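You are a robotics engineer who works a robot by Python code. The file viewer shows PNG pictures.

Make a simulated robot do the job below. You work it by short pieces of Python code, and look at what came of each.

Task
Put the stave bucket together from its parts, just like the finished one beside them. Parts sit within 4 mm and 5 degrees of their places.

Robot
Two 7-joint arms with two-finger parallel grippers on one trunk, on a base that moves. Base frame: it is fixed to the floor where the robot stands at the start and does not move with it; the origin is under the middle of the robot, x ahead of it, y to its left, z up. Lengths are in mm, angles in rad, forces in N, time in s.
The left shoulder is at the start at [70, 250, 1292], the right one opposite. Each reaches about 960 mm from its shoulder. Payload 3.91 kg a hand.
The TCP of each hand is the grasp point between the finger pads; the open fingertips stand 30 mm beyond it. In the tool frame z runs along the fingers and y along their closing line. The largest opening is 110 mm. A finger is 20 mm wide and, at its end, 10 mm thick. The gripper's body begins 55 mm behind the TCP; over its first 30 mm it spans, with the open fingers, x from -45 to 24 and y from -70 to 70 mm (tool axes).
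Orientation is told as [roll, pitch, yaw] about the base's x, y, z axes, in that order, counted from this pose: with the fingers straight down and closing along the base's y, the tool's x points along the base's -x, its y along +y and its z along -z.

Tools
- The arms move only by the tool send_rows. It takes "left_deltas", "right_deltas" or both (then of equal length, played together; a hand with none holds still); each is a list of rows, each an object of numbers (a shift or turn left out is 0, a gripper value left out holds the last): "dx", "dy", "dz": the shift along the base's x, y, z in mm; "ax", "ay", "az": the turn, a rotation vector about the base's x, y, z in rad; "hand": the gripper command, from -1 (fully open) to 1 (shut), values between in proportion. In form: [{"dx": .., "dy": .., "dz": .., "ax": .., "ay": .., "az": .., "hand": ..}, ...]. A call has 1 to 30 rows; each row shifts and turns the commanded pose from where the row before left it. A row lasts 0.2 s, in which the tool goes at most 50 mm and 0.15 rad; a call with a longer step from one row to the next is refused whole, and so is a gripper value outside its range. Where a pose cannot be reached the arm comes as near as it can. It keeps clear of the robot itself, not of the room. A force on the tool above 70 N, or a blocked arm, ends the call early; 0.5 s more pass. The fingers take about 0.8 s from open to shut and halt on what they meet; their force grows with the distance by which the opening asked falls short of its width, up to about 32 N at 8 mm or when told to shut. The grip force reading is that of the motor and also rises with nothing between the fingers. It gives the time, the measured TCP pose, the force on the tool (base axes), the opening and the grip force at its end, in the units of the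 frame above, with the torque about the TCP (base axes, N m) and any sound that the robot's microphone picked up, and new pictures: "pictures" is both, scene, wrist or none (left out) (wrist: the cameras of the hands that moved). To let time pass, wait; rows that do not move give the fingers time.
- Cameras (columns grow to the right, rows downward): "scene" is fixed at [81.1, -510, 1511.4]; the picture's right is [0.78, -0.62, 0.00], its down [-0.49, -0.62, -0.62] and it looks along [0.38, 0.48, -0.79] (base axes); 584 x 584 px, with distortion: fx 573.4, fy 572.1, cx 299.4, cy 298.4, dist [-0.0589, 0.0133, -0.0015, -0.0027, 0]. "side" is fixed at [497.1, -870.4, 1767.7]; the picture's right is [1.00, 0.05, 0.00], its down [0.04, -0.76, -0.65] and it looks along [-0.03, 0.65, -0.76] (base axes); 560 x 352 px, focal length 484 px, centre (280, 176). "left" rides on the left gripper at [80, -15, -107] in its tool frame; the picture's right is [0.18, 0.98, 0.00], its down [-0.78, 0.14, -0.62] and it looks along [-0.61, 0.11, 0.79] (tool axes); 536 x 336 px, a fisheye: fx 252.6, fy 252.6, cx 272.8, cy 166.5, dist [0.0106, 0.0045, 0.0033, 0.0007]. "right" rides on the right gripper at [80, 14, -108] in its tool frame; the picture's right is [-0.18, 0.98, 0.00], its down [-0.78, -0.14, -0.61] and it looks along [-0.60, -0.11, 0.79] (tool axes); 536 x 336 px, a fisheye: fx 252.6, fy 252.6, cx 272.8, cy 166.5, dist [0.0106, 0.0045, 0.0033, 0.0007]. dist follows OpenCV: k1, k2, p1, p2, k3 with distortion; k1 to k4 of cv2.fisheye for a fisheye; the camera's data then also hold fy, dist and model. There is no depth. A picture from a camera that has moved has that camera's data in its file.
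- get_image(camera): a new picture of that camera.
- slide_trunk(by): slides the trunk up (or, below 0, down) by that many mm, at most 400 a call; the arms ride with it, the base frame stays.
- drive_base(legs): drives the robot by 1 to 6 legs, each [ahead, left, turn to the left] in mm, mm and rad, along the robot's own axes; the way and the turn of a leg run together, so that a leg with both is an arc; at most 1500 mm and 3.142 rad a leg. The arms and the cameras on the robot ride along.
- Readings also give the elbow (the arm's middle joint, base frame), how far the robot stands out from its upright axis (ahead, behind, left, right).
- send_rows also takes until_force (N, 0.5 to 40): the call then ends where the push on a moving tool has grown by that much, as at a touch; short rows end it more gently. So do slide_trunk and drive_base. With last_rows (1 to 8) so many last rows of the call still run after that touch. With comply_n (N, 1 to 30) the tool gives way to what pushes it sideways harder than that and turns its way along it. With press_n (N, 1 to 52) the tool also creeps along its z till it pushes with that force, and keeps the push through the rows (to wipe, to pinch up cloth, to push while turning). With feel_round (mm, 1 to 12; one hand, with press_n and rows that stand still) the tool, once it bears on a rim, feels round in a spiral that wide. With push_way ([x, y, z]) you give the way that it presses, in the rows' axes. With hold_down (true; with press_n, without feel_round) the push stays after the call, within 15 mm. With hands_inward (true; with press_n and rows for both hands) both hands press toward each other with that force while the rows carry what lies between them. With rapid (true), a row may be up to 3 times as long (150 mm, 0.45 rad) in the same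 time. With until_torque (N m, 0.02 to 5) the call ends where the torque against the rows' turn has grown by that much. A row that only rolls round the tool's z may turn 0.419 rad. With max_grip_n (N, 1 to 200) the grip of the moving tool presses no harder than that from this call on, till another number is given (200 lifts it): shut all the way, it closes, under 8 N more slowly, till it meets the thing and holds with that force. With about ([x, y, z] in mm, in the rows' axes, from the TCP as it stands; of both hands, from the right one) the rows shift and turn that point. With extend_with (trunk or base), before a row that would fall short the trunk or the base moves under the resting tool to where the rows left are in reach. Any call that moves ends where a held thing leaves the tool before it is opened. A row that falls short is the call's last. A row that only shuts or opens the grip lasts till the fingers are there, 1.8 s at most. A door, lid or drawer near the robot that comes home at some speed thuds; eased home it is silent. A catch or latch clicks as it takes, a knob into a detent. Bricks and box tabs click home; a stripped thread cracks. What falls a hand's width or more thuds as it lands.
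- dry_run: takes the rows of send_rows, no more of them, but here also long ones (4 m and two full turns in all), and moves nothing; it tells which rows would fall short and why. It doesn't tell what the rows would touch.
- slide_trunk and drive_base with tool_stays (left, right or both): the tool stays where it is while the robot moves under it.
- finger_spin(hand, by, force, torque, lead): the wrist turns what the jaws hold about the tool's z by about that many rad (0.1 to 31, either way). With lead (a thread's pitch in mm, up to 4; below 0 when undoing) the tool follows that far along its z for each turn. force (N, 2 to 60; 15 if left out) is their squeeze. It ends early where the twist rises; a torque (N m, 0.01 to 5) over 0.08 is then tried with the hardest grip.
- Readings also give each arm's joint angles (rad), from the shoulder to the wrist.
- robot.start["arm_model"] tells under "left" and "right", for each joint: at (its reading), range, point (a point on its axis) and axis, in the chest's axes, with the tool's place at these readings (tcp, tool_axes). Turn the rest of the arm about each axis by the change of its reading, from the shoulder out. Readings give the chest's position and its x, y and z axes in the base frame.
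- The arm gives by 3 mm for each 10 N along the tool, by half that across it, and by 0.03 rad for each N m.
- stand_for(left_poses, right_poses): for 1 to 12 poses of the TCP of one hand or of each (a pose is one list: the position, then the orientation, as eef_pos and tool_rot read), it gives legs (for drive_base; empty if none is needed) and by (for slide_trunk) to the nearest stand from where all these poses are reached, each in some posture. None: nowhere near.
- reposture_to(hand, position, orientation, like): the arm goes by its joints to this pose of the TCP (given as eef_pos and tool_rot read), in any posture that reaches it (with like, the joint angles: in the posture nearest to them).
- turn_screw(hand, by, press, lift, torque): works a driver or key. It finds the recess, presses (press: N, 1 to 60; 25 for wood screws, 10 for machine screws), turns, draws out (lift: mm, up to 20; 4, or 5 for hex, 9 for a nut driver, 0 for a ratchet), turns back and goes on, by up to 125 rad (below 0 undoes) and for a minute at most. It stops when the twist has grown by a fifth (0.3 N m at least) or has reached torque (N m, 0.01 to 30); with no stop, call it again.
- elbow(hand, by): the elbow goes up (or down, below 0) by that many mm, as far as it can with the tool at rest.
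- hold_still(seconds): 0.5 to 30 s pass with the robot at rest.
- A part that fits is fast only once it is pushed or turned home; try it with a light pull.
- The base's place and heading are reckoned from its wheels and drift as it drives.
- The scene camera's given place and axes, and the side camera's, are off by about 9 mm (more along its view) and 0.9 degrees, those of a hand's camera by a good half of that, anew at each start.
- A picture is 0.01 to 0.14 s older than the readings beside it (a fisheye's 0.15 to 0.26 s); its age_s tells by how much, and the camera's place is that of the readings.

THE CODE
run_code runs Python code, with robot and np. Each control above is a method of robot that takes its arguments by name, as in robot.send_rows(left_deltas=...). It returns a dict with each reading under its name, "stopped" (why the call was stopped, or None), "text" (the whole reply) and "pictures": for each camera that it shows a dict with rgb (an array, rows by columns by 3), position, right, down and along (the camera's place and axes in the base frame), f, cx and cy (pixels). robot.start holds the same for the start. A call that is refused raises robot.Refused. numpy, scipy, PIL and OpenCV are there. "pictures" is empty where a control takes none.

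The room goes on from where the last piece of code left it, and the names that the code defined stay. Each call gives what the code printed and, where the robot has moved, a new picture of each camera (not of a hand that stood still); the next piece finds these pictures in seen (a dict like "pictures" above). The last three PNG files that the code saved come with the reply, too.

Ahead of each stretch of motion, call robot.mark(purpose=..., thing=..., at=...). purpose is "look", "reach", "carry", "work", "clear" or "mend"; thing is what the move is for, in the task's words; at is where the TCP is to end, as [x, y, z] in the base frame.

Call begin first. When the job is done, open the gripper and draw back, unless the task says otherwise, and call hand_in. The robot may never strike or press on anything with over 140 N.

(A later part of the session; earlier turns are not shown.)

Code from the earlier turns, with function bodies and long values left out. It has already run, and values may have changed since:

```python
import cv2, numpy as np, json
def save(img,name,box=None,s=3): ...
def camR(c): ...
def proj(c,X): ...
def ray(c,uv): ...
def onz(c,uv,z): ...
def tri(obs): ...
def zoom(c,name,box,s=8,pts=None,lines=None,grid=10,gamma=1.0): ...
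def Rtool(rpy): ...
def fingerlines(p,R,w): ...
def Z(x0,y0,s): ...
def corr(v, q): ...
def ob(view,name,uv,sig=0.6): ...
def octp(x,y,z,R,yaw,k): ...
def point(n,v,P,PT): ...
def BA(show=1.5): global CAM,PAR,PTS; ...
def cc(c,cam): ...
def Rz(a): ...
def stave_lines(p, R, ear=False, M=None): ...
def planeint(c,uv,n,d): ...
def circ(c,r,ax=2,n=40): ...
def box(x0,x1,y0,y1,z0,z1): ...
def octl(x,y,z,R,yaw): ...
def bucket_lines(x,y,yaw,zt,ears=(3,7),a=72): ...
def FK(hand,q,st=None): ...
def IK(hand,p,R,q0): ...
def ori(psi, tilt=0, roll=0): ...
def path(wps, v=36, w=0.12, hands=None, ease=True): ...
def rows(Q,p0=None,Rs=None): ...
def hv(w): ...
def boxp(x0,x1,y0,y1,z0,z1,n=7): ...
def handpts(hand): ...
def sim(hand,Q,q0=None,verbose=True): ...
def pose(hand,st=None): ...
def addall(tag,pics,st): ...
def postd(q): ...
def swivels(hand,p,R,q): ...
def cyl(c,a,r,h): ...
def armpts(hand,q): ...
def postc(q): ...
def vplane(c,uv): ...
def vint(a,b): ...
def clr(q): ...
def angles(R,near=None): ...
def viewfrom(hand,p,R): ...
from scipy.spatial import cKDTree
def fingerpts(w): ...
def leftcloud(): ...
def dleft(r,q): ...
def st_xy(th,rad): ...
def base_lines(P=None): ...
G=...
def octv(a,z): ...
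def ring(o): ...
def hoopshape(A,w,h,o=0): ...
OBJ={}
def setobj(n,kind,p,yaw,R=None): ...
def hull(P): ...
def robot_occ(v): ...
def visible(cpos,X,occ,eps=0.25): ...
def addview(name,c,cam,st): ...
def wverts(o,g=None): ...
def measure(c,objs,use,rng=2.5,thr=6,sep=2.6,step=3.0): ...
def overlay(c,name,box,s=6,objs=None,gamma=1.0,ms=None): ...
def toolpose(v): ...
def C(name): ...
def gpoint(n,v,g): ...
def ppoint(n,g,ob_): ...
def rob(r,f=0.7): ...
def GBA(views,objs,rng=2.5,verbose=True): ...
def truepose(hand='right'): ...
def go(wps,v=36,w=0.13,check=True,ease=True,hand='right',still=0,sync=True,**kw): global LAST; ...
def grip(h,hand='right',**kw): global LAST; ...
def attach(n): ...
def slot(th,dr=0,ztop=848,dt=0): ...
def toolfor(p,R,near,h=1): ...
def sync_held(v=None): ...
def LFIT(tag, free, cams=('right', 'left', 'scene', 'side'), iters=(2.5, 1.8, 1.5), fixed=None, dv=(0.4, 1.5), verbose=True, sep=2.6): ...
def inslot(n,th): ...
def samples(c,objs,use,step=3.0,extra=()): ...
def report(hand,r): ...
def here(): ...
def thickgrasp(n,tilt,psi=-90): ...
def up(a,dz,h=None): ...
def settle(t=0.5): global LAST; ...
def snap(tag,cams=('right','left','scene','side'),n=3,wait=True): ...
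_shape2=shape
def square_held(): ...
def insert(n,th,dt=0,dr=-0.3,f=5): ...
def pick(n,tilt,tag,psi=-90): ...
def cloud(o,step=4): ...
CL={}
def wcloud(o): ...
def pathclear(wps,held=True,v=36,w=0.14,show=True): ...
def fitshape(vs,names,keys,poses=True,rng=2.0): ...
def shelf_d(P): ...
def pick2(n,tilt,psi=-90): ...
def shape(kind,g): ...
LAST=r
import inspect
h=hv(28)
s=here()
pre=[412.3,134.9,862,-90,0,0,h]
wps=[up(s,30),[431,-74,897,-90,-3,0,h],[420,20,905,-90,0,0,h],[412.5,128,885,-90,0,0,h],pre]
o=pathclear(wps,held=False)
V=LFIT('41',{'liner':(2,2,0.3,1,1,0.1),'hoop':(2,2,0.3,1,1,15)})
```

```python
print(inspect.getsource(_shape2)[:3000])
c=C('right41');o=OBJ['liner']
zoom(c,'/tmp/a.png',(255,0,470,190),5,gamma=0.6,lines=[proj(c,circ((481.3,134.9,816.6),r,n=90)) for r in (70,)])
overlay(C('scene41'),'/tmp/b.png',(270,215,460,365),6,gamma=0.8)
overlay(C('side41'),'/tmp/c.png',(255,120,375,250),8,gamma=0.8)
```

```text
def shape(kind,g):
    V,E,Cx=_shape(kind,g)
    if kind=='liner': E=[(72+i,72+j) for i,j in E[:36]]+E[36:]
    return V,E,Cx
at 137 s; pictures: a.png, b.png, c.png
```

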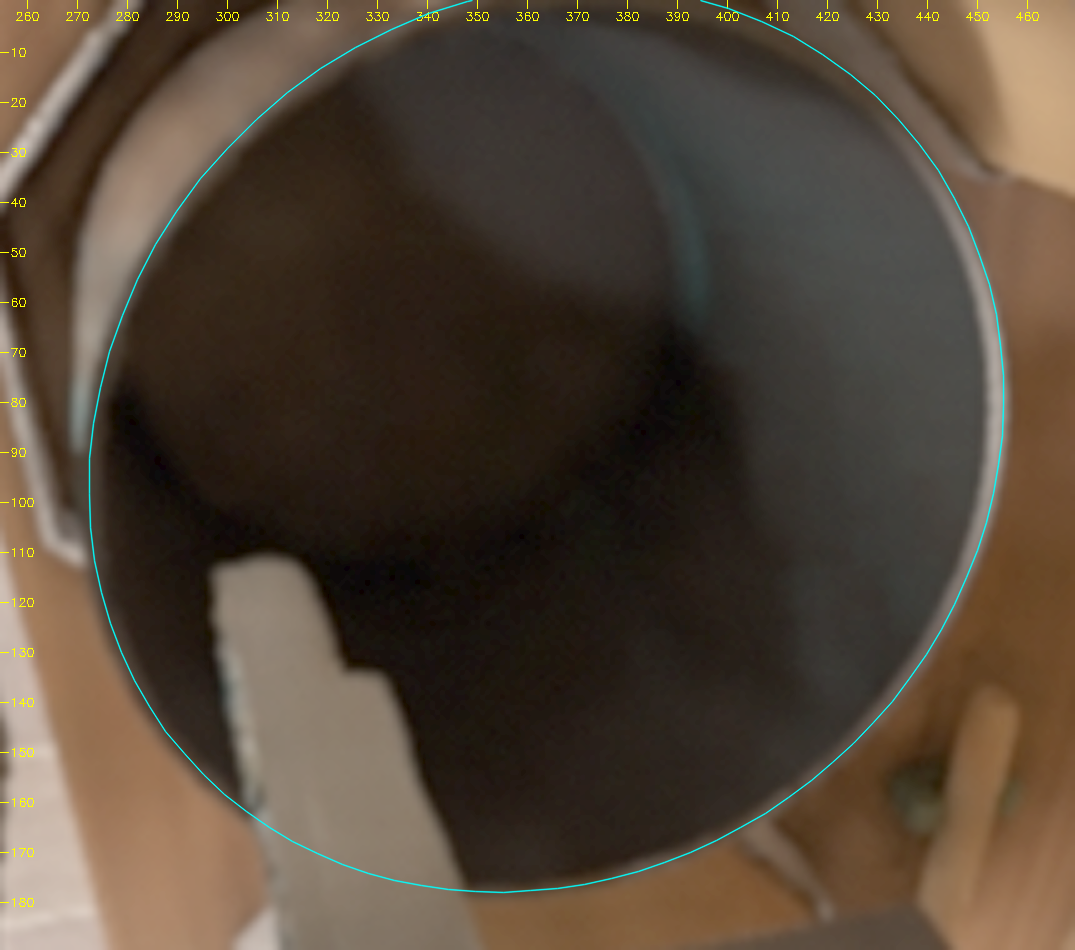

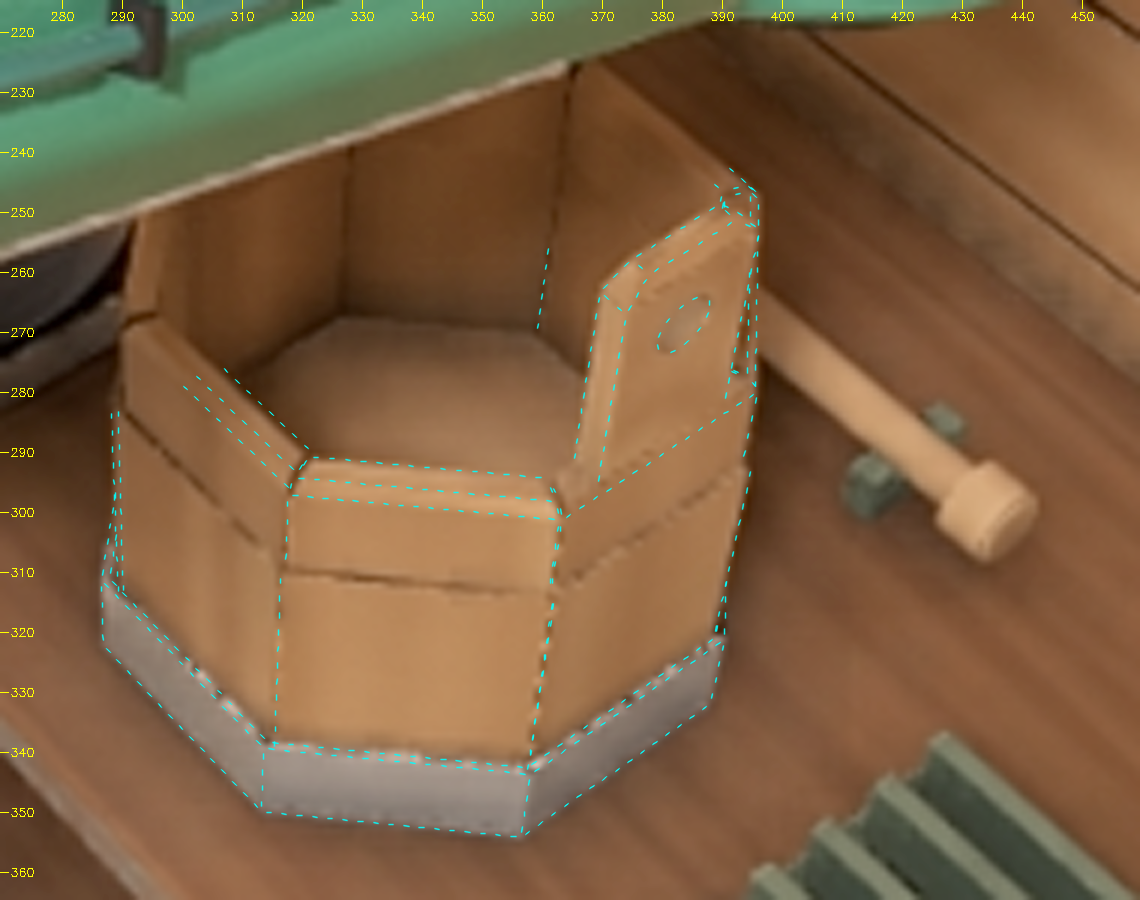

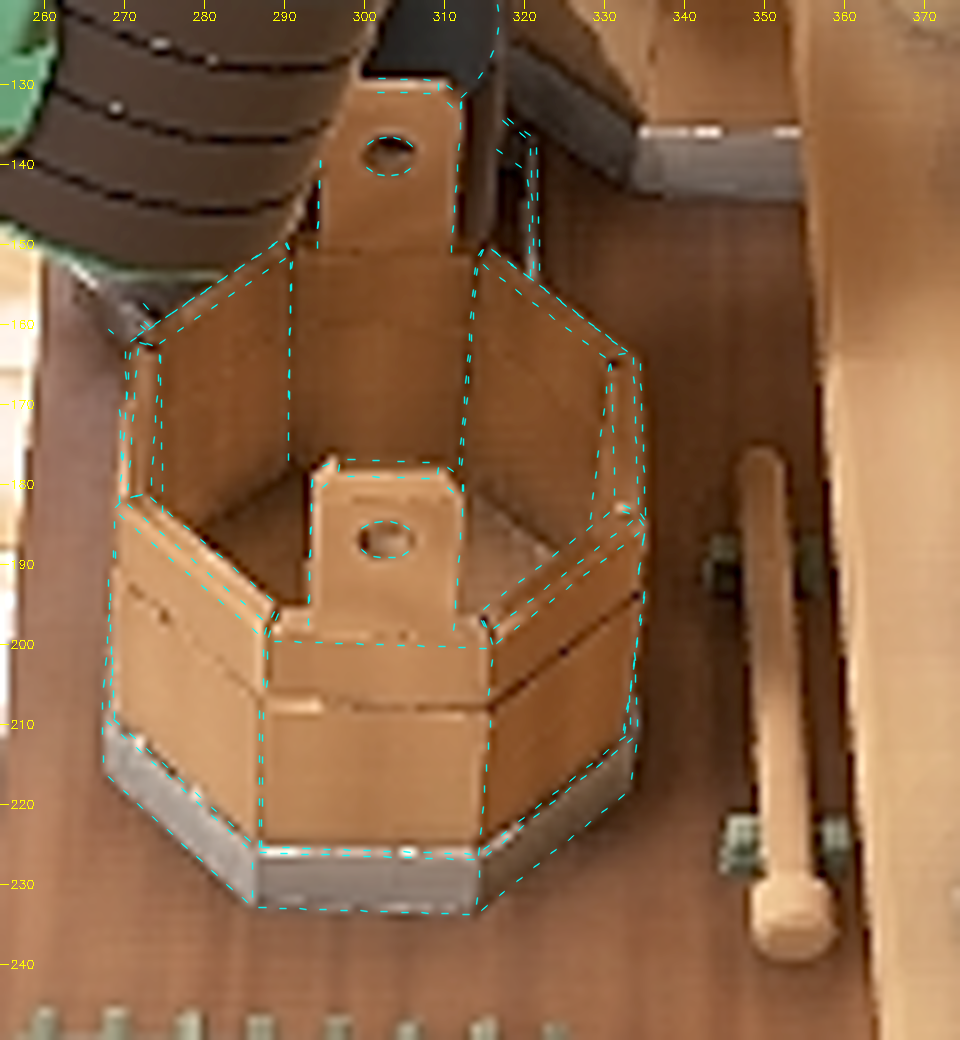

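```python
G['lwall']=2.6;CL.pop('liner',None)
OBJ['liner']['p']=np.array([481.0,134.9,702.1]);OBJ['liner']['R']=np.eye(3)
V=LFIT('41',{'liner':(1,1,0.1,0.5,0.5,0.1)})
lp=OBJ['liner']['p'];print(lp)
go([[lp[0]-68.7,lp[1],816.6+28.9-11.5,-90,0,0,hv(24)]],v=20)
grip(1)
```

```text
{'ri:base': (5, 0.2), 'ri:liner': (142, 0.34), 'le:base': (64, 0.15), 'le:liner': (32, 0.74), 'sc:base': (41, 0.09), 'si:base': (28, 0.14), 'si:liner': (10, 0.28)}
liner moved [-0.8  0.2  0.  -0.   0.   0. ] sd [0.3 0.3 0.1 0.5 0.5 0.1]
views {'right41': [0.4, 0.2, 0.1, 0.1, -1.2, -0.6], 'left41': [-0.1, 0.0, 0.1, 1.2, 0.2, 1.5], 'scene41': [0.0, -0.0, -0.0, -0.0, 0.0, -0.1], 'side41': [0.0, 0.0, -0.0, 0.0, 0.0, -0.1]}
[480.21 135.08 702.14]
n 3 err 0.0000 shelf hand 155 wrist 166 post 208 elbow [ 439. -216. 1138.] q [ 1.19 -0.03 -1.89  1.55 -1.96  1.28  0.13] j7 0.13 0.15
right stop  t 138.0 pos [412.66 137.16 831.53] err [ 1.15  2.08 -2.47] rerr [-1. -3.  3.] F [-0.5, -0.1, 0.3] T [0.02, -0.02, 0.02] w 24.3 gf 0.0 elbow [437.0, -217.3, 1136.3] q [1.19, -0.037, -1.89, 1.545, -1.963, 1.278, 0.131]
right stop  t 138.9 pos [412.99 137.28 831.12] err [ 1.48  2.19 -2.88] rerr [-2. -3.  1.] F [-0.3, -1.1, 0.6] T [0.03, -0.04, -0.04] w 4.9 gf 31.7 elbow [438.2, -214.1, 1137.0] q [1.19, -0.038, -1.89, 1.541, -1.963, 1.278, 0.131]
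at 139 s; pictures: scene, right, side
```

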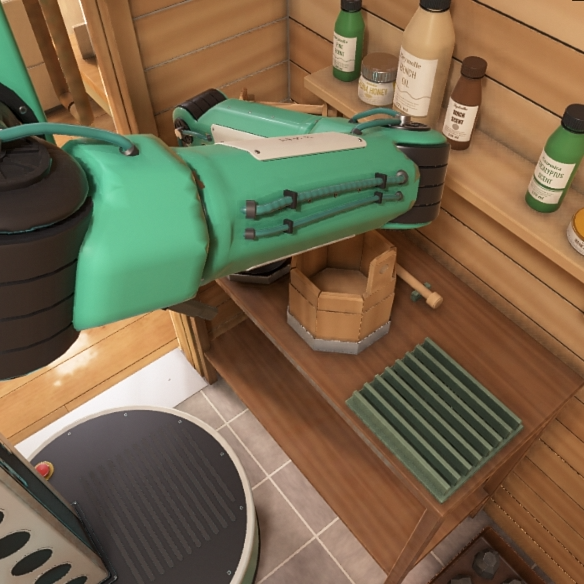

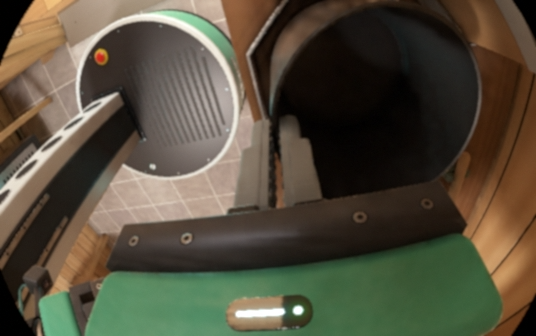

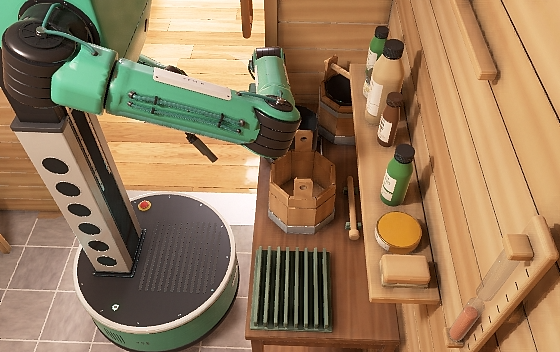

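```python
OBJ['liner']['p']=OBJ['liner']['p']+[1.2,0,0]
attach('liner');s=here()
wps=[up(s,40),[s[0]+2,s[1]-4,s[2]+150,-90,0,0,1],[s[0]+7,s[1]-35,s[2]+228,-90,0,0,1]]
o=pathclear(wps)
robot.mark(purpose='carry',thing='liner',at=[441,-80,876])
go(wps,v=34)
sync_held();V=snap('42');sync_held()
V=LFIT('42',{'liner':(3,20)},iters=(4,2.5,1.8))
o=OBJ['liner'];print(o['p'],o['R'][:,2],LAST['right_force'],LAST['right_wrist_torque'])
overlay(V['right'],'/tmp/a.png',(200,0,536,230),3,gamma=0.7)
overlay(V['side'],'/tmp/b.png',(230,30,400,250),5,gamma=0.7)
zoom(V['left'],'/tmp/c.png',(0,0,536,336),2,grid=50)
```

```text
held [15 17 44 60 61 60 49 35] hand 82.0 left 56.0 shelf 152.0
n 8 err 0.0000 shelf hand 152 wrist 165 post 205 elbow [ 469. -265. 1259.] q [ 1.49  0.09 -1.61  1.85 -1.66  1.55  0.19] j7 0.12 0.19
right stop  t 140.9 pos [ 417.96  101.91 1059.73] err [-2.02 -0.36  0.61] rerr [ 1.  7. -2.] F [-0.3, 0.8, -1.5] T [0.03, 0.07, -0.02] w 4.4 gf 32.4 elbow [468.8, -267.0, 1256.2] q [1.492, 0.091, -1.604, 1.85, -1.653, 1.552, 0.19]
{'ri:base': (1, 0.64), 'ri:liner': (141, 0.18), 'le:base': (62, 0.17), 'sc:base': (41, 0.13), 'si:base': (28, 0.19), 'si:liner': (18, 0.58)}
liner moved [-1.9  3.1 -1.4 -5.1 16.6 -1.9] sd [ 0.6  0.6  0.5  3.5  3.3 13.7]
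views {'right42': [0.1, 0.0, -0.2, -0.2, -0.4, -0.1], 'left42': [-0.3, 0.2, 0.1, 1.2, 0.3, 1.1], 'scene42': [0.0, -0.0, -0.0, -0.1, -0.0, -0.3], 'side42': [-0.0, 0.0, 0.0, 0.4, 0.1, 0.4]}
[483.46 103.26 928.38] [0.03 0.   1.  ] [-0.4, -0.2, -2.1] [-0.01, 0.15, 0.02]
at 141 s; pictures: scene, right, side, a.png, b.png, c.png
```

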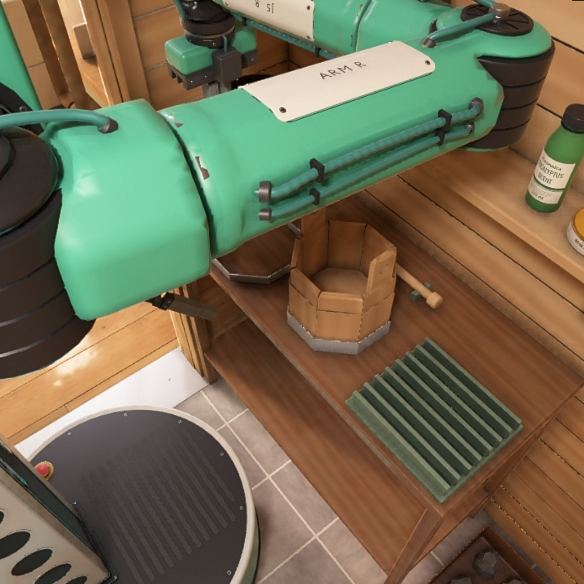

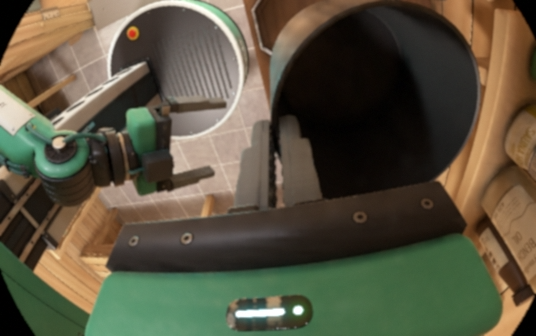

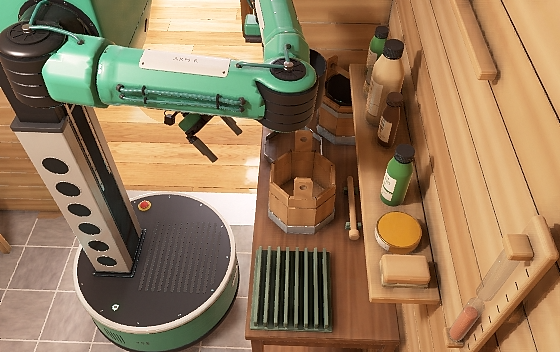

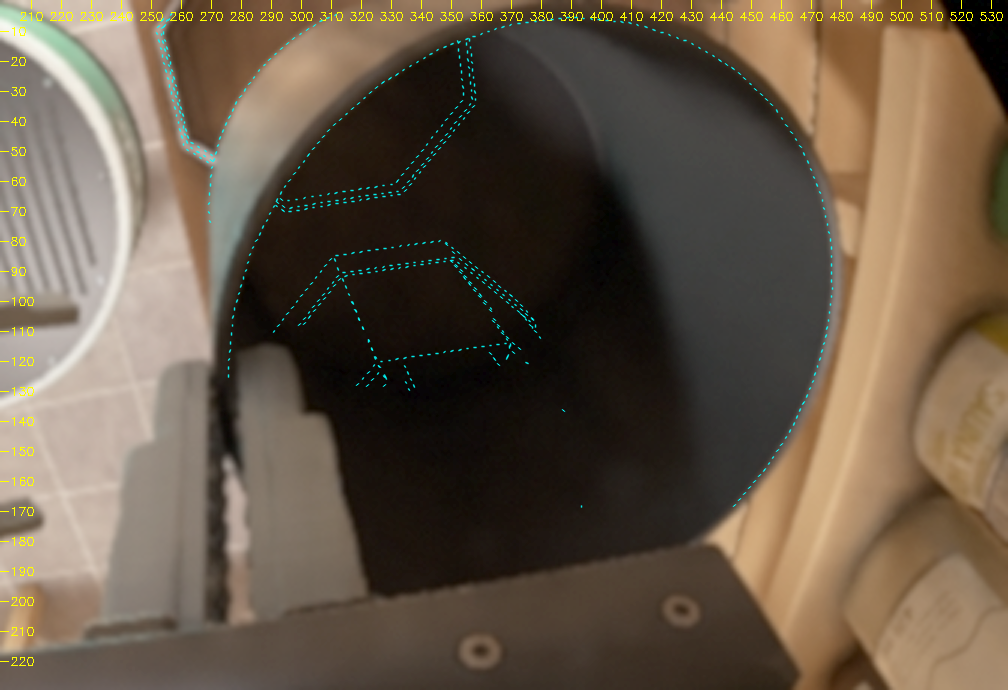

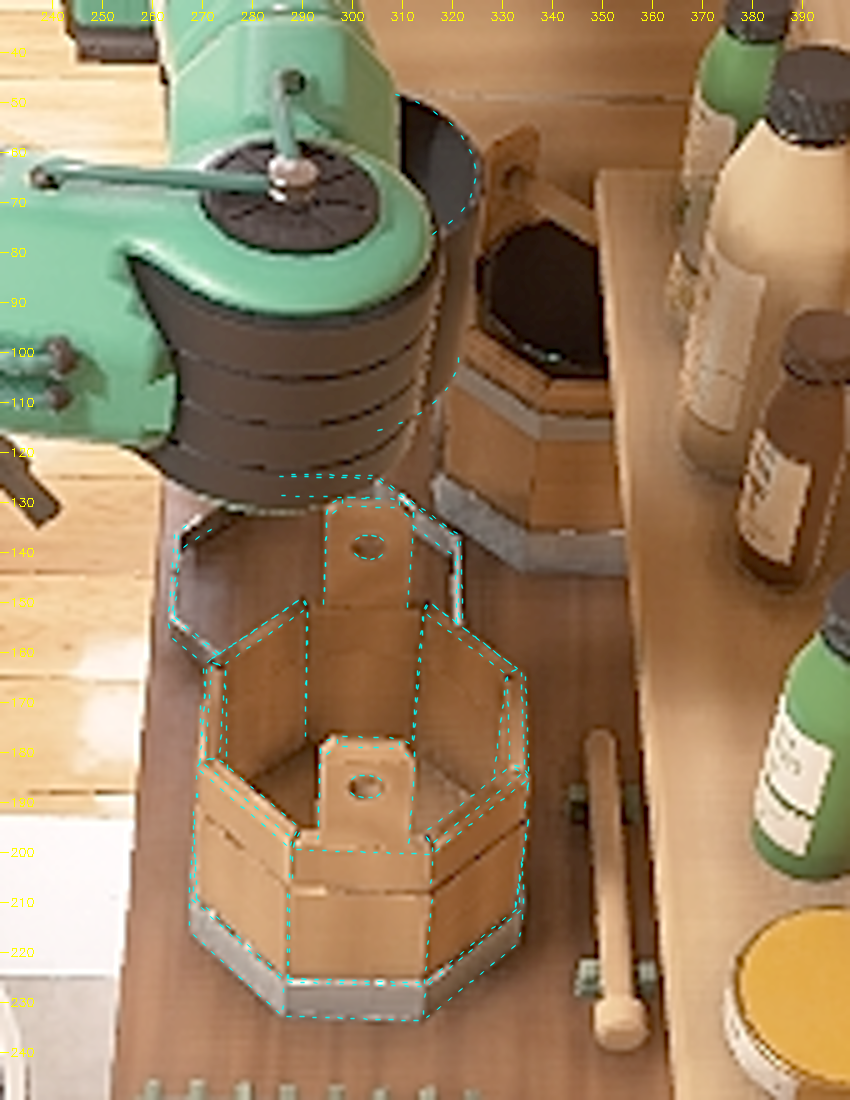

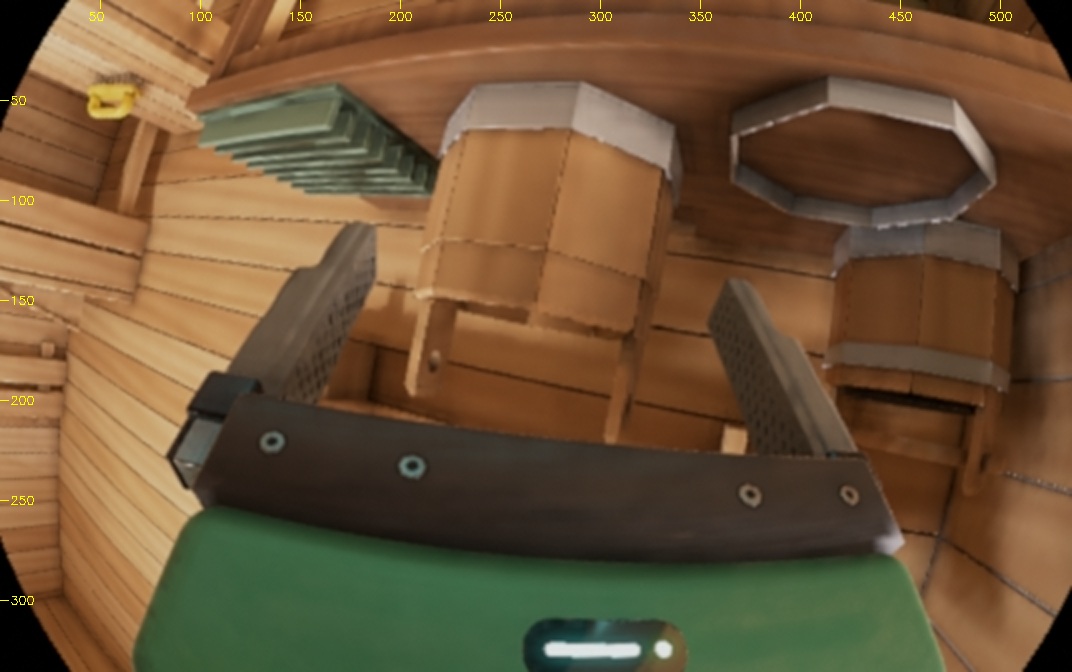

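```python
attach('liner')
STV=['A0','A1','A3','A2','B2','B1','B3','B0']
V=LFIT('42',{n:(0.8,8) for n in STV},cams=('left','scene','side'),iters=(2,1.5),verbose=False)
bc=OBJ['base']['p']
for k,n in enumerate(STV):
    o=OBJ[n];th=np.radians(45*k+0.4);e=np.array([np.cos(th),np.sin(th),0]);t=np.array([-e[1],e[0],0])
    top=o['p']+o['R']@[0,0,73]
    print(n,'r %.1f t %.1f z %.1f lean %.1f'%((o['p']-bc)@e,(o['p']-bc)@t,o['p'][2],np.degrees(o['R'][:,2]@e)), top.round(1) if o['kind']=='ear' else '')
tg=toolfor(np.array([509.5,-80.3,932]),np.eye(3)@Rz(np.radians(0)),-90);print(tg)
s=here()
wps=[[s[0]+8,s[1]-50,tg[2]+4,*tg[3:6],1],tg]
o=pathclear(wps)
```

```text
A0 r 73.1 t -0.2 z 845.5 lean 0.4 
A1 r 73.1 t -0.1 z 844.2 lean 0.2 
A3 r 72.5 t 0.1 z 844.7 lean 0.6 [509.4  -6.7 917.7]
A2 r 72.9 t 0.4 z 844.9 lean 0.6 
B2 r 72.2 t -0.2 z 844.8 lean 0.1 
B1 r 73.8 t 0.7 z 845.3 lean 0.2 
B3 r 74.3 t 0.5 z 844.9 lean 0.7 [ 511.  -155.1  917.9]
B0 r 74.0 t -1.0 z 844.7 lean 0.5 
[ 440.8   -81.95 1061.26  -89.8     0.18   -1.1     1.  ]
held [34 17 20 40 41 18 14] hand 124.0 left 148.0 shelf 151.0
at 141 s; pictures: none, as the robot has not moved
```

```python
CT=np.array([509.8,-80.7])
tg=toolfor(np.array([*CT,927]),np.eye(3),-90)
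wps=[[s[0]+8,s[1]-50,tg[2]+9,*tg[3:6],1],[tg[0]-1,tg[1]+14,tg[2]+8,*tg[3:6],1],tg]
go(wps,v=32)
sync_held();V=snap('43');sync_held()
V=LFIT('43',{'liner':(2,10)},iters=(3,2.2,1.8))
o=OBJ['liner'];print(o['p'],o['R'][:,2]*1000,LAST['right_force'],LAST['right_wrist_torque'])
overlay(V['right'],'/tmp/a.png',(200,0,536,230),3,gamma=0.7)
overlay(V['side'],'/tmp/b.png',(230,70,400,250),6,gamma=0.7)
overlay(V['left'],'/tmp/c.png',(180,100,360,240),6,gamma=0.7)
```

```text
n 7 err 0.0000 shelf hand 151 wrist 168 post 241 elbow [ 414. -452. 1265.] q [ 1.5   0.58 -1.62  2.14 -1.69  1.52 -0.01] j7 -0.01 0.19
right stop  t 143.3 pos [ 443.59  -82.9  1058.32] err [ 2.49 -0.55  2.05] rerr [ 3. -6. -1.] F [-0.7, 0.3, -2.3] T [0.0, 0.1, 0.0] w 4.4 gf 31.6 elbow [415.0, -453.9, 1266.3] q [1.499, 0.583, -1.623, 2.14, -1.696, 1.52, -0.01]
{'ri:liner': (137, 0.15), 'le:base': (62, 0.15), 'si:base': (28, 0.17), 'si:liner': (33, 0.67)}
liner moved [ 0.2 -0.  -0.3  2.  -1.2  0. ] sd [0.5 0.5 0.5 3.3 3.2 8.7]
views {'right43': [0.3, 0.0, 0.0, -0.2, -0.6, -0.2], 'left43': [-0.2, 0.2, 0.1, 1.2, 0.4, 1.1], 'scene43': [0.0, 0.0, 0.0, 0.0, 0.0, 0.0], 'side43': [-0.0, -0.0, -0.0, 0.1, 0.2, 0.5]}
[513.36 -80.97 929.35] [ -7.21  -4.94 999.96] [0.0, -0.5, -1.7] [-0.04, 0.14, 0.02]
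at 144 s; pictures: scene, right, side, a.png, b.png, c.png
```

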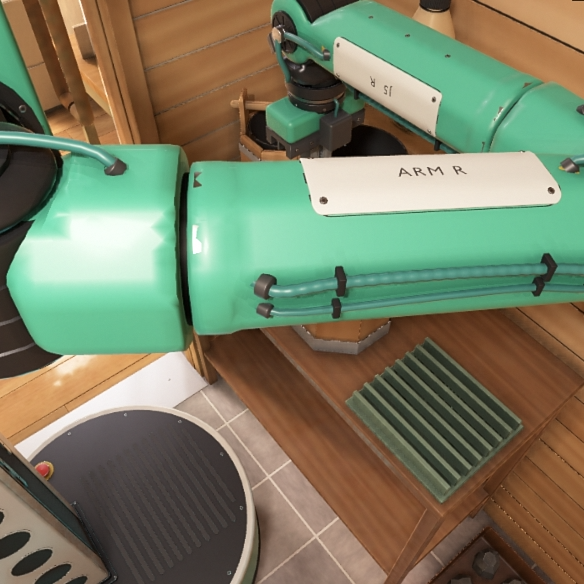

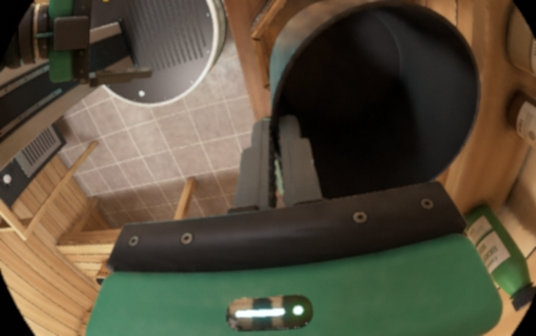

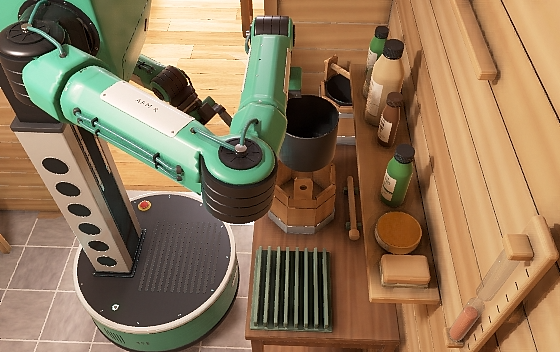

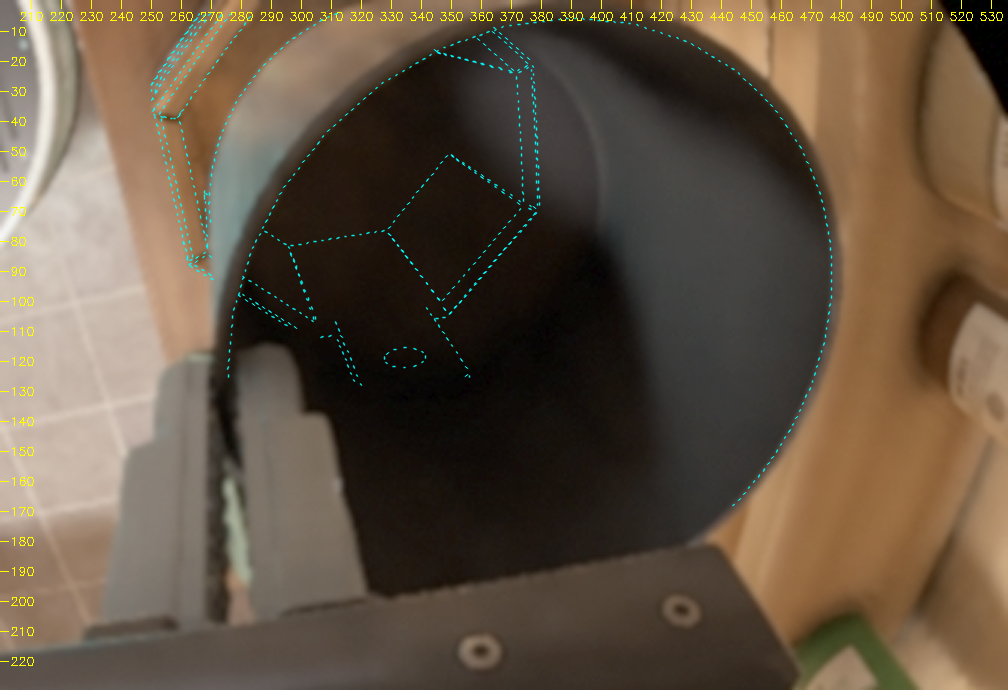

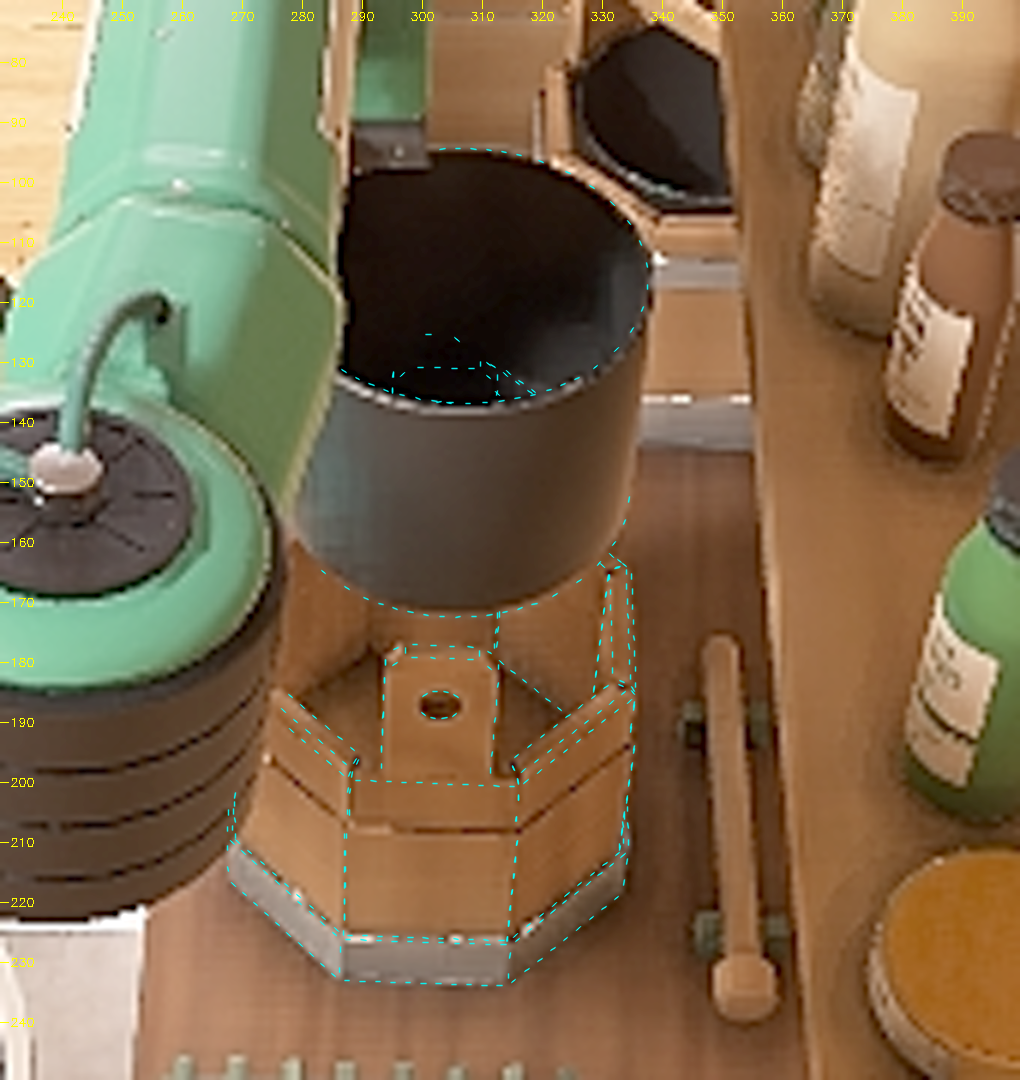

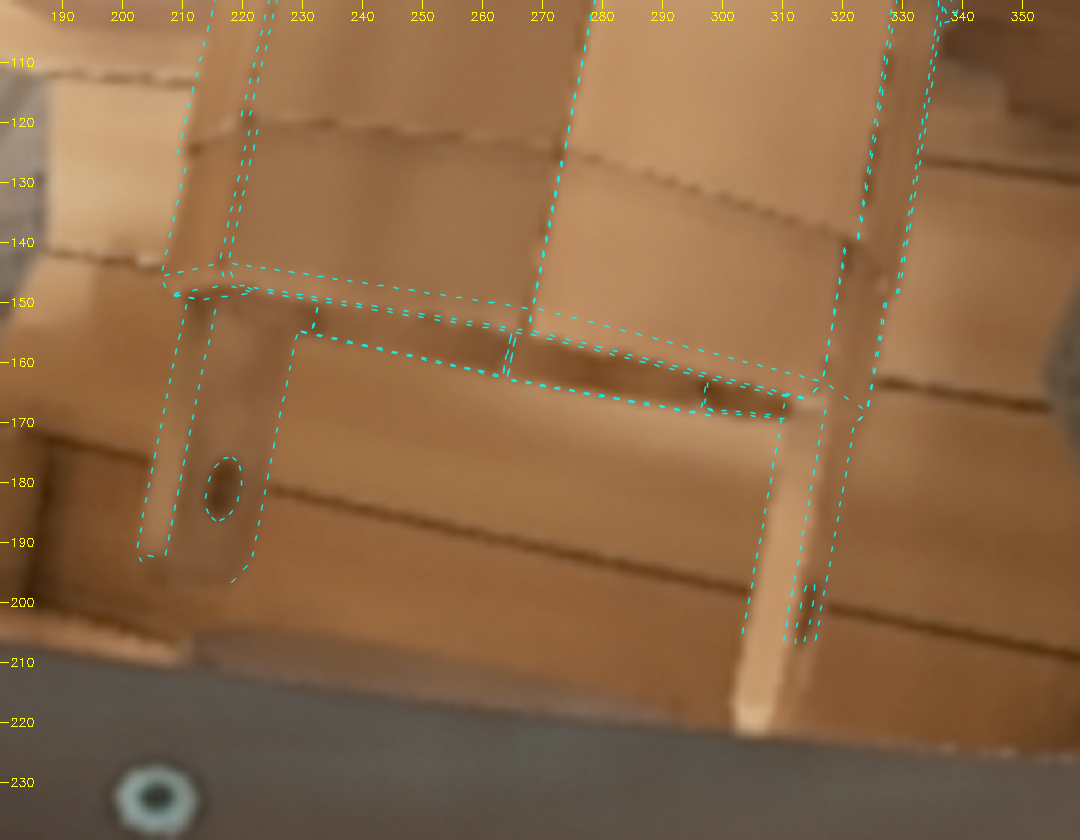

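```python
attach('liner')
tg=toolfor(np.array([*CT,855]),np.eye(3),-90)
mid=toolfor(np.array([CT[0]+0.5,CT[1],915]),np.eye(3),-90)
go([mid,tg],v=14,until_force=5)
sync_held();V=snap('44');sync_held()
V=LFIT('44',{'liner':(2,10)},iters=(3,2.2,1.8))
o=OBJ['liner'];print(o['p'],o['R'][:,2]*1000,LAST['right_force'],LAST['right_wrist_torque'])
overlay(V['right'],'/tmp/a.png',(200,0,536,230),3,gamma=0.7)
overlay(V['side'],'/tmp/b.png',(230,70,400,250),6,gamma=0.7)
overlay(V['left'],'/tmp/c.png',(180,100,360,240),6,gamma=0.7)
```

```text
n 7 err 0.0000 shelf hand 135 wrist 166 post 425 elbow [ 411. -448. 1227.] q [ 1.39  0.57 -1.71  2.09 -1.84  1.44 -0.02] j7 -0.02 -0.01
right stop  t 147.3 pos [439.49 -81.19 984.38] err [-1.52  0.88 -0.25] rerr [ 4. -3. -4.] F [-0.1, 0.3, -1.1] T [0.0, 0.11, 0.03] w 4.4 gf 32.1 elbow [413.9, -450.8, 1227.2] q [1.401, 0.572, -1.719, 2.105, -1.838, 1.433, -0.01]
{'ri:base': (1, 1.02), 'ri:liner': (145, 0.18), 'le:base': (62, 0.14), 'le:liner': (4, 0.4), 'si:base': (24, 0.17), 'si:liner': (26, 0.59)}
liner moved [ 0.6 -0.2 -0.4  0.8 -2.   1.2] sd [0.5 0.5 0.4 3.2 3.4 8.7]
views {'right44': [0.5, 0.2, 0.2, 0.3, -1.0, -0.5], 'left44': [-0.2, 0.1, 0.1, 0.9, 0.6, 1.1], 'scene44': [0.0, 0.0, 0.0, 0.0, 0.0, 0.0], 'side44': [-0.0, -0.0, -0.0, 0.1, 0.2, 0.3]}
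[509.42 -79.73 854.89] [ -5.3   -5.32 999.97] [0.8, -0.5, -1.5] [-0.01, 0.13, 0.02]
at 148 s; pictures: scene, right, side, a.png, b.png, c.png
```

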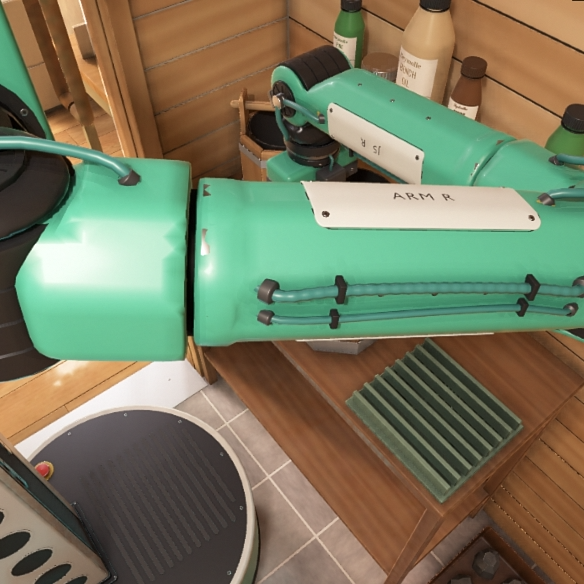

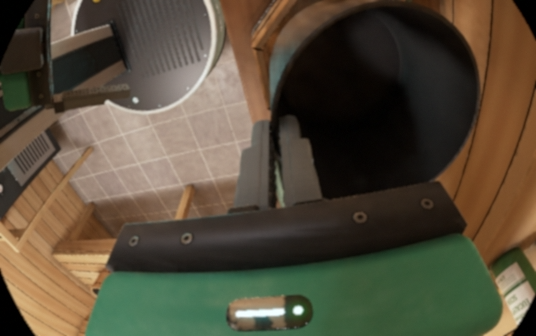

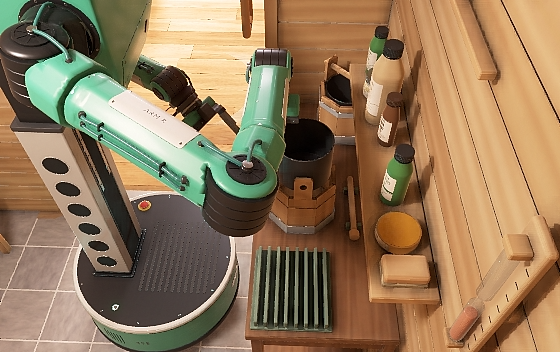

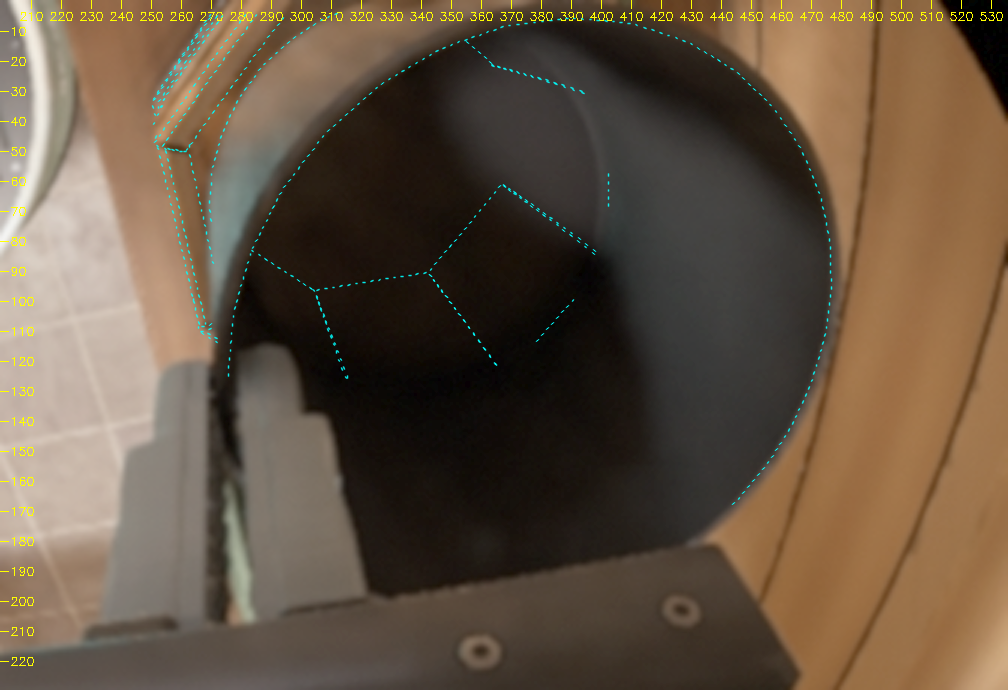

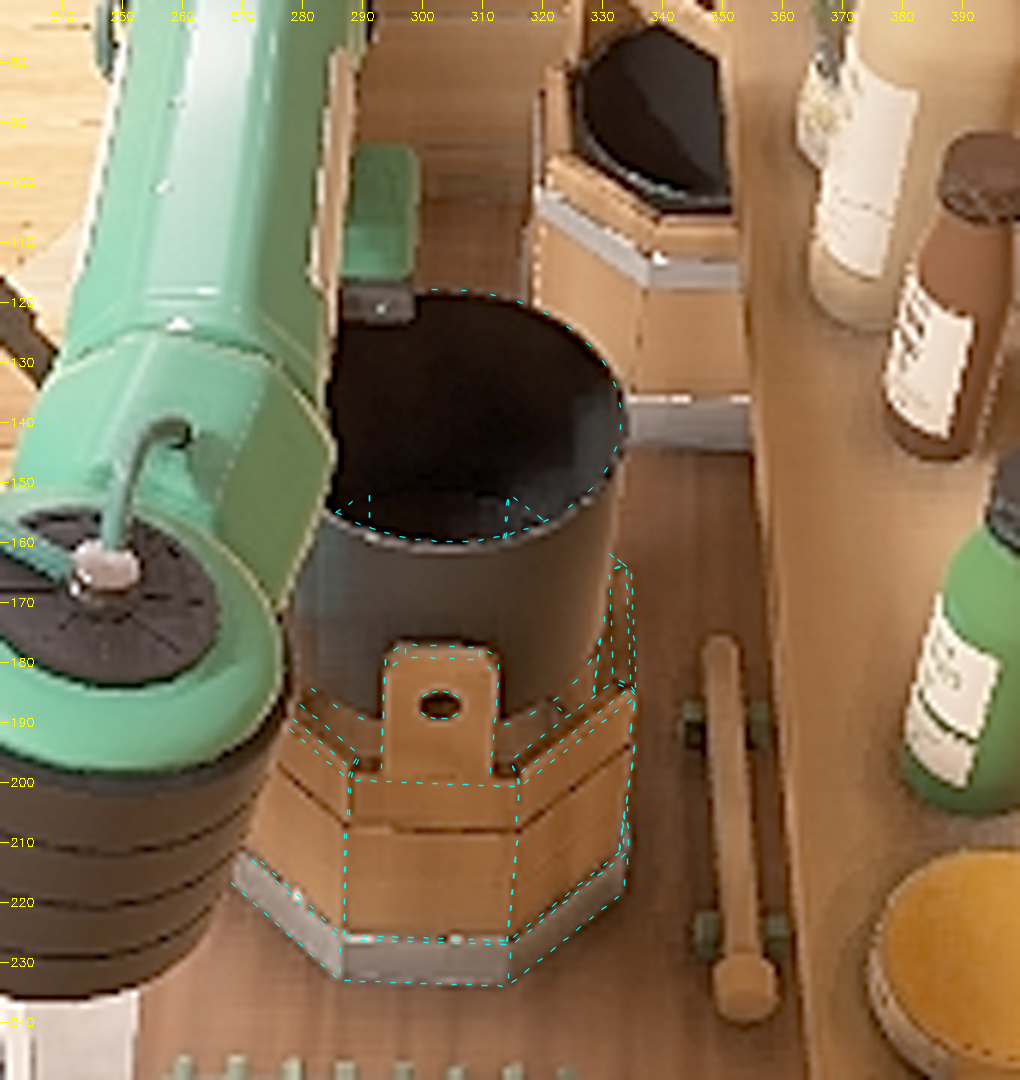

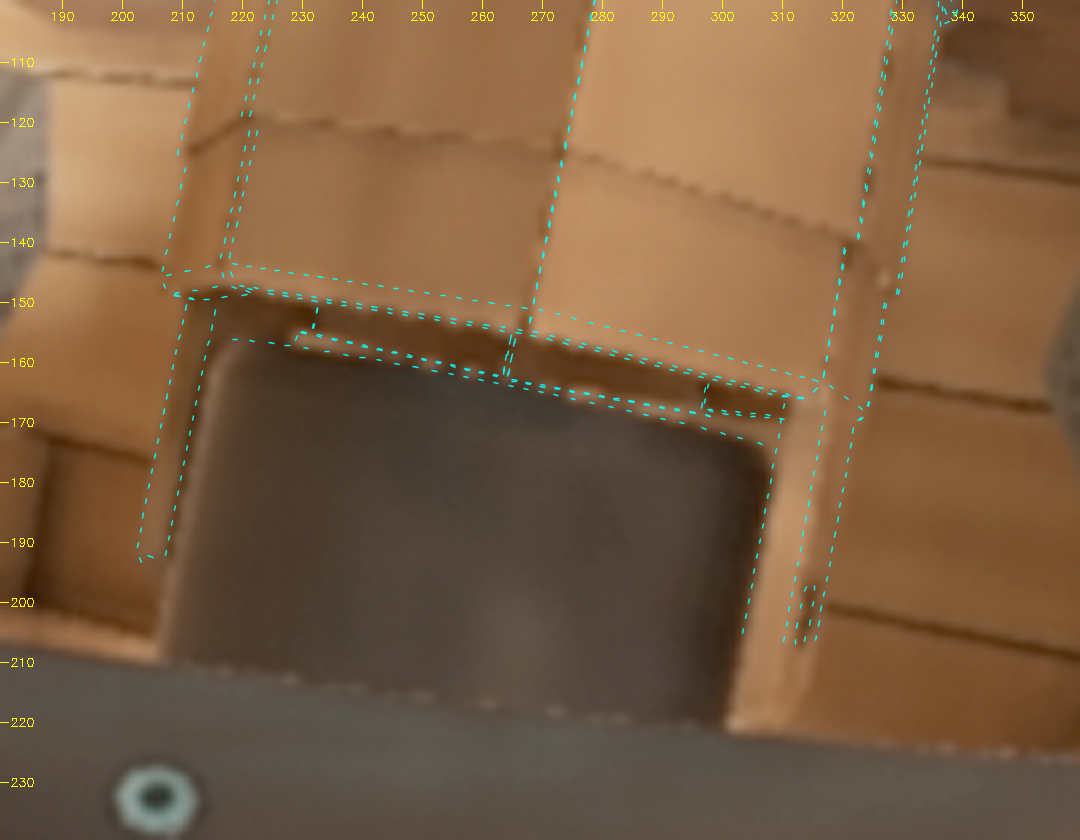

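```python
attach('liner')
tg=toolfor(np.array([509.8,-80.4,746]),np.eye(3),-90);print(tg)
mid=toolfor(np.array([509.9,-80.7,835]),np.eye(3),-90)
go([mid,tg],v=16,until_force=5)
sync_held();print(OBJ['liner']['p'],OBJ['liner']['R'][:,2]*1000)
```

```text
[440.72 -81.35 876.15 -89.87   0.02  -0.91   1.  ]
n 8 err 0.0000 shelf hand 129 wrist 149 post 424 elbow [ 405. -435. 1171.] q [ 1.25  0.53 -1.83  1.96 -2.02  1.3  -0.04] j7 -0.04 -0.01
right stop  t 152.5 pos [441.49 -81.51 876.51] err [ 0.77 -0.16  0.36] rerr [-2.  7.  8.] F [-0.1, 0.6, -1.8] T [-0.01, 0.12, 0.0] w 4.4 gf 31.6 elbow [405.6, -434.9, 1172.3] q [1.251, 0.532, -1.833, 1.967, -2.014, 1.304, -0.049]
[509.62 -80.26 745.87] [  7.18   2.08 999.97]
at 153 s; pictures: scene, right, side
```

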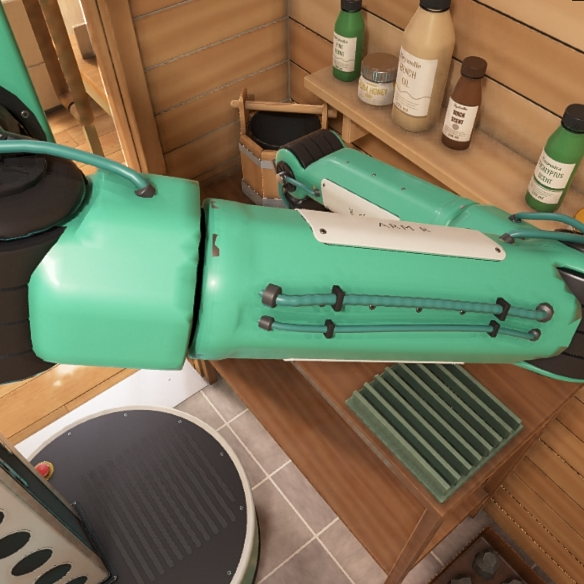

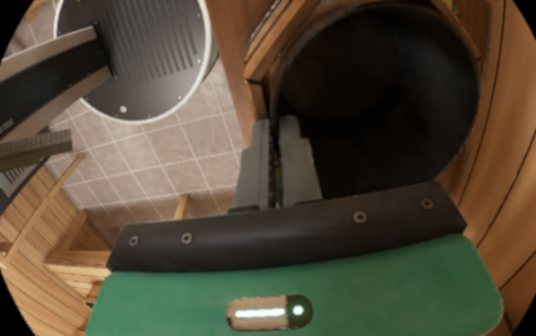

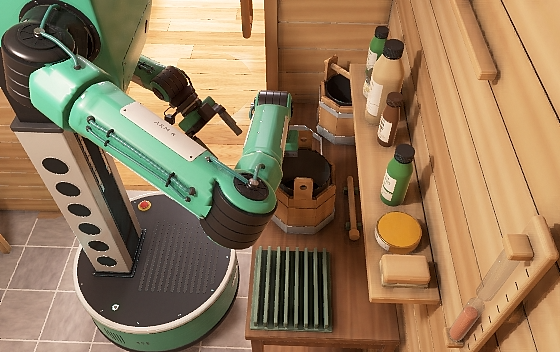

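```python
robot.mark(purpose='clear',thing='liner',at=[438,-78,900])
grip(hv(24))
OBJ['liner']['p']=np.array([509.6,-80.3,734.0]);OBJ['liner']['R']=np.eye(3)
h=hv(24);s=here()
V=LFIT('42',{'hoop':(1,1,0.2,1,1,10)},cams=('left','scene','side'),verbose=True) 
hp=OBJ['hoop']['p'];hy=np.degrees(np.arctan2(OBJ['hoop']['R'][1,0],OBJ['hoop']['R'][0,0]));print(hp,hy)
gp=hp+OBJ['hoop']['R']@[-86.05,0,0]
pre=[gp[0],gp[1],763,-90+hy,0,0,h]
wps=[[438,-76,898,-90,0,0,h],[415,5,903,-90,0,0,h],[398,110,855,-90+hy,0,0,h],[gp[0],gp[1]-1,790,-90+hy,0,0,h],pre]
o=pathclear(wps,held=False);print(o[:,1].round())
def armclear(wps,excl=()):
    Q=path([here()]+[list(a) for a in wps],18,0.07);o=sim('right',Q,verbose=False)
    T=cKDTree(np.vstack([wcloud(b) for n,b in OBJ.items() if n not in excl]))
    return np.array([T.query(armpts('right',q[7:]))[0].min() for q in o]).round()
print(armclear(wps+[up(pre,-24)]))
```

```text
right stop  t 153.5 pos [441.78 -81.95 876.98] err [ 1.06 -0.61  0.83] rerr [-2.  8.  8.] F [0.3, 0.5, -0.1] T [0.04, 0.03, -0.04] w 23.5 gf 0.0 elbow [406.1, -435.3, 1171.4] q [1.251, 0.534, -1.831, 1.965, -2.011, 1.304, -0.051]
{'le:base': (63, 0.18), 'le:hoop': (124, 0.24), 'sc:base': (42, 0.09), 'sc:hoop': (14, 0.17), 'si:base': (27, 0.11), 'si:hoop': (15, 0.63)}
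hoop moved [ 0.4 -0.3  0.1 -0.  -0.4 -0.4] sd [0.5 0.3 0.2 1.  0.9 4.7]
views {'left42': [-0.2, 0.2, 0.3, 0.8, 0.5, 1.2], 'scene42': [0.0, 0.0, -0.0, -0.2, 0.1, -0.5], 'side42': [-0.0, 0.0, -0.0, 0.0, 0.0, -0.0]}
[481.35 134.98 702.18] 0.8051350413518111
held [0 0 0 0 0 0 0 0 0 0] hand 2.0 left 33.0 shelf 128.0
[ 2. 11. 21. 23. 24. 26. 31. 40. 48. 51. 58. 68. 79. 88. 93. 77. 60. 42. 25. 18.]
[124. 131. 146. 145. 143. 142. 142. 143. 144. 143. 141. 137. 133. 127. 119. 109. 100.  92.  82.  74.  66.  63.]
at 154 s; pictures: scene, right, side
```

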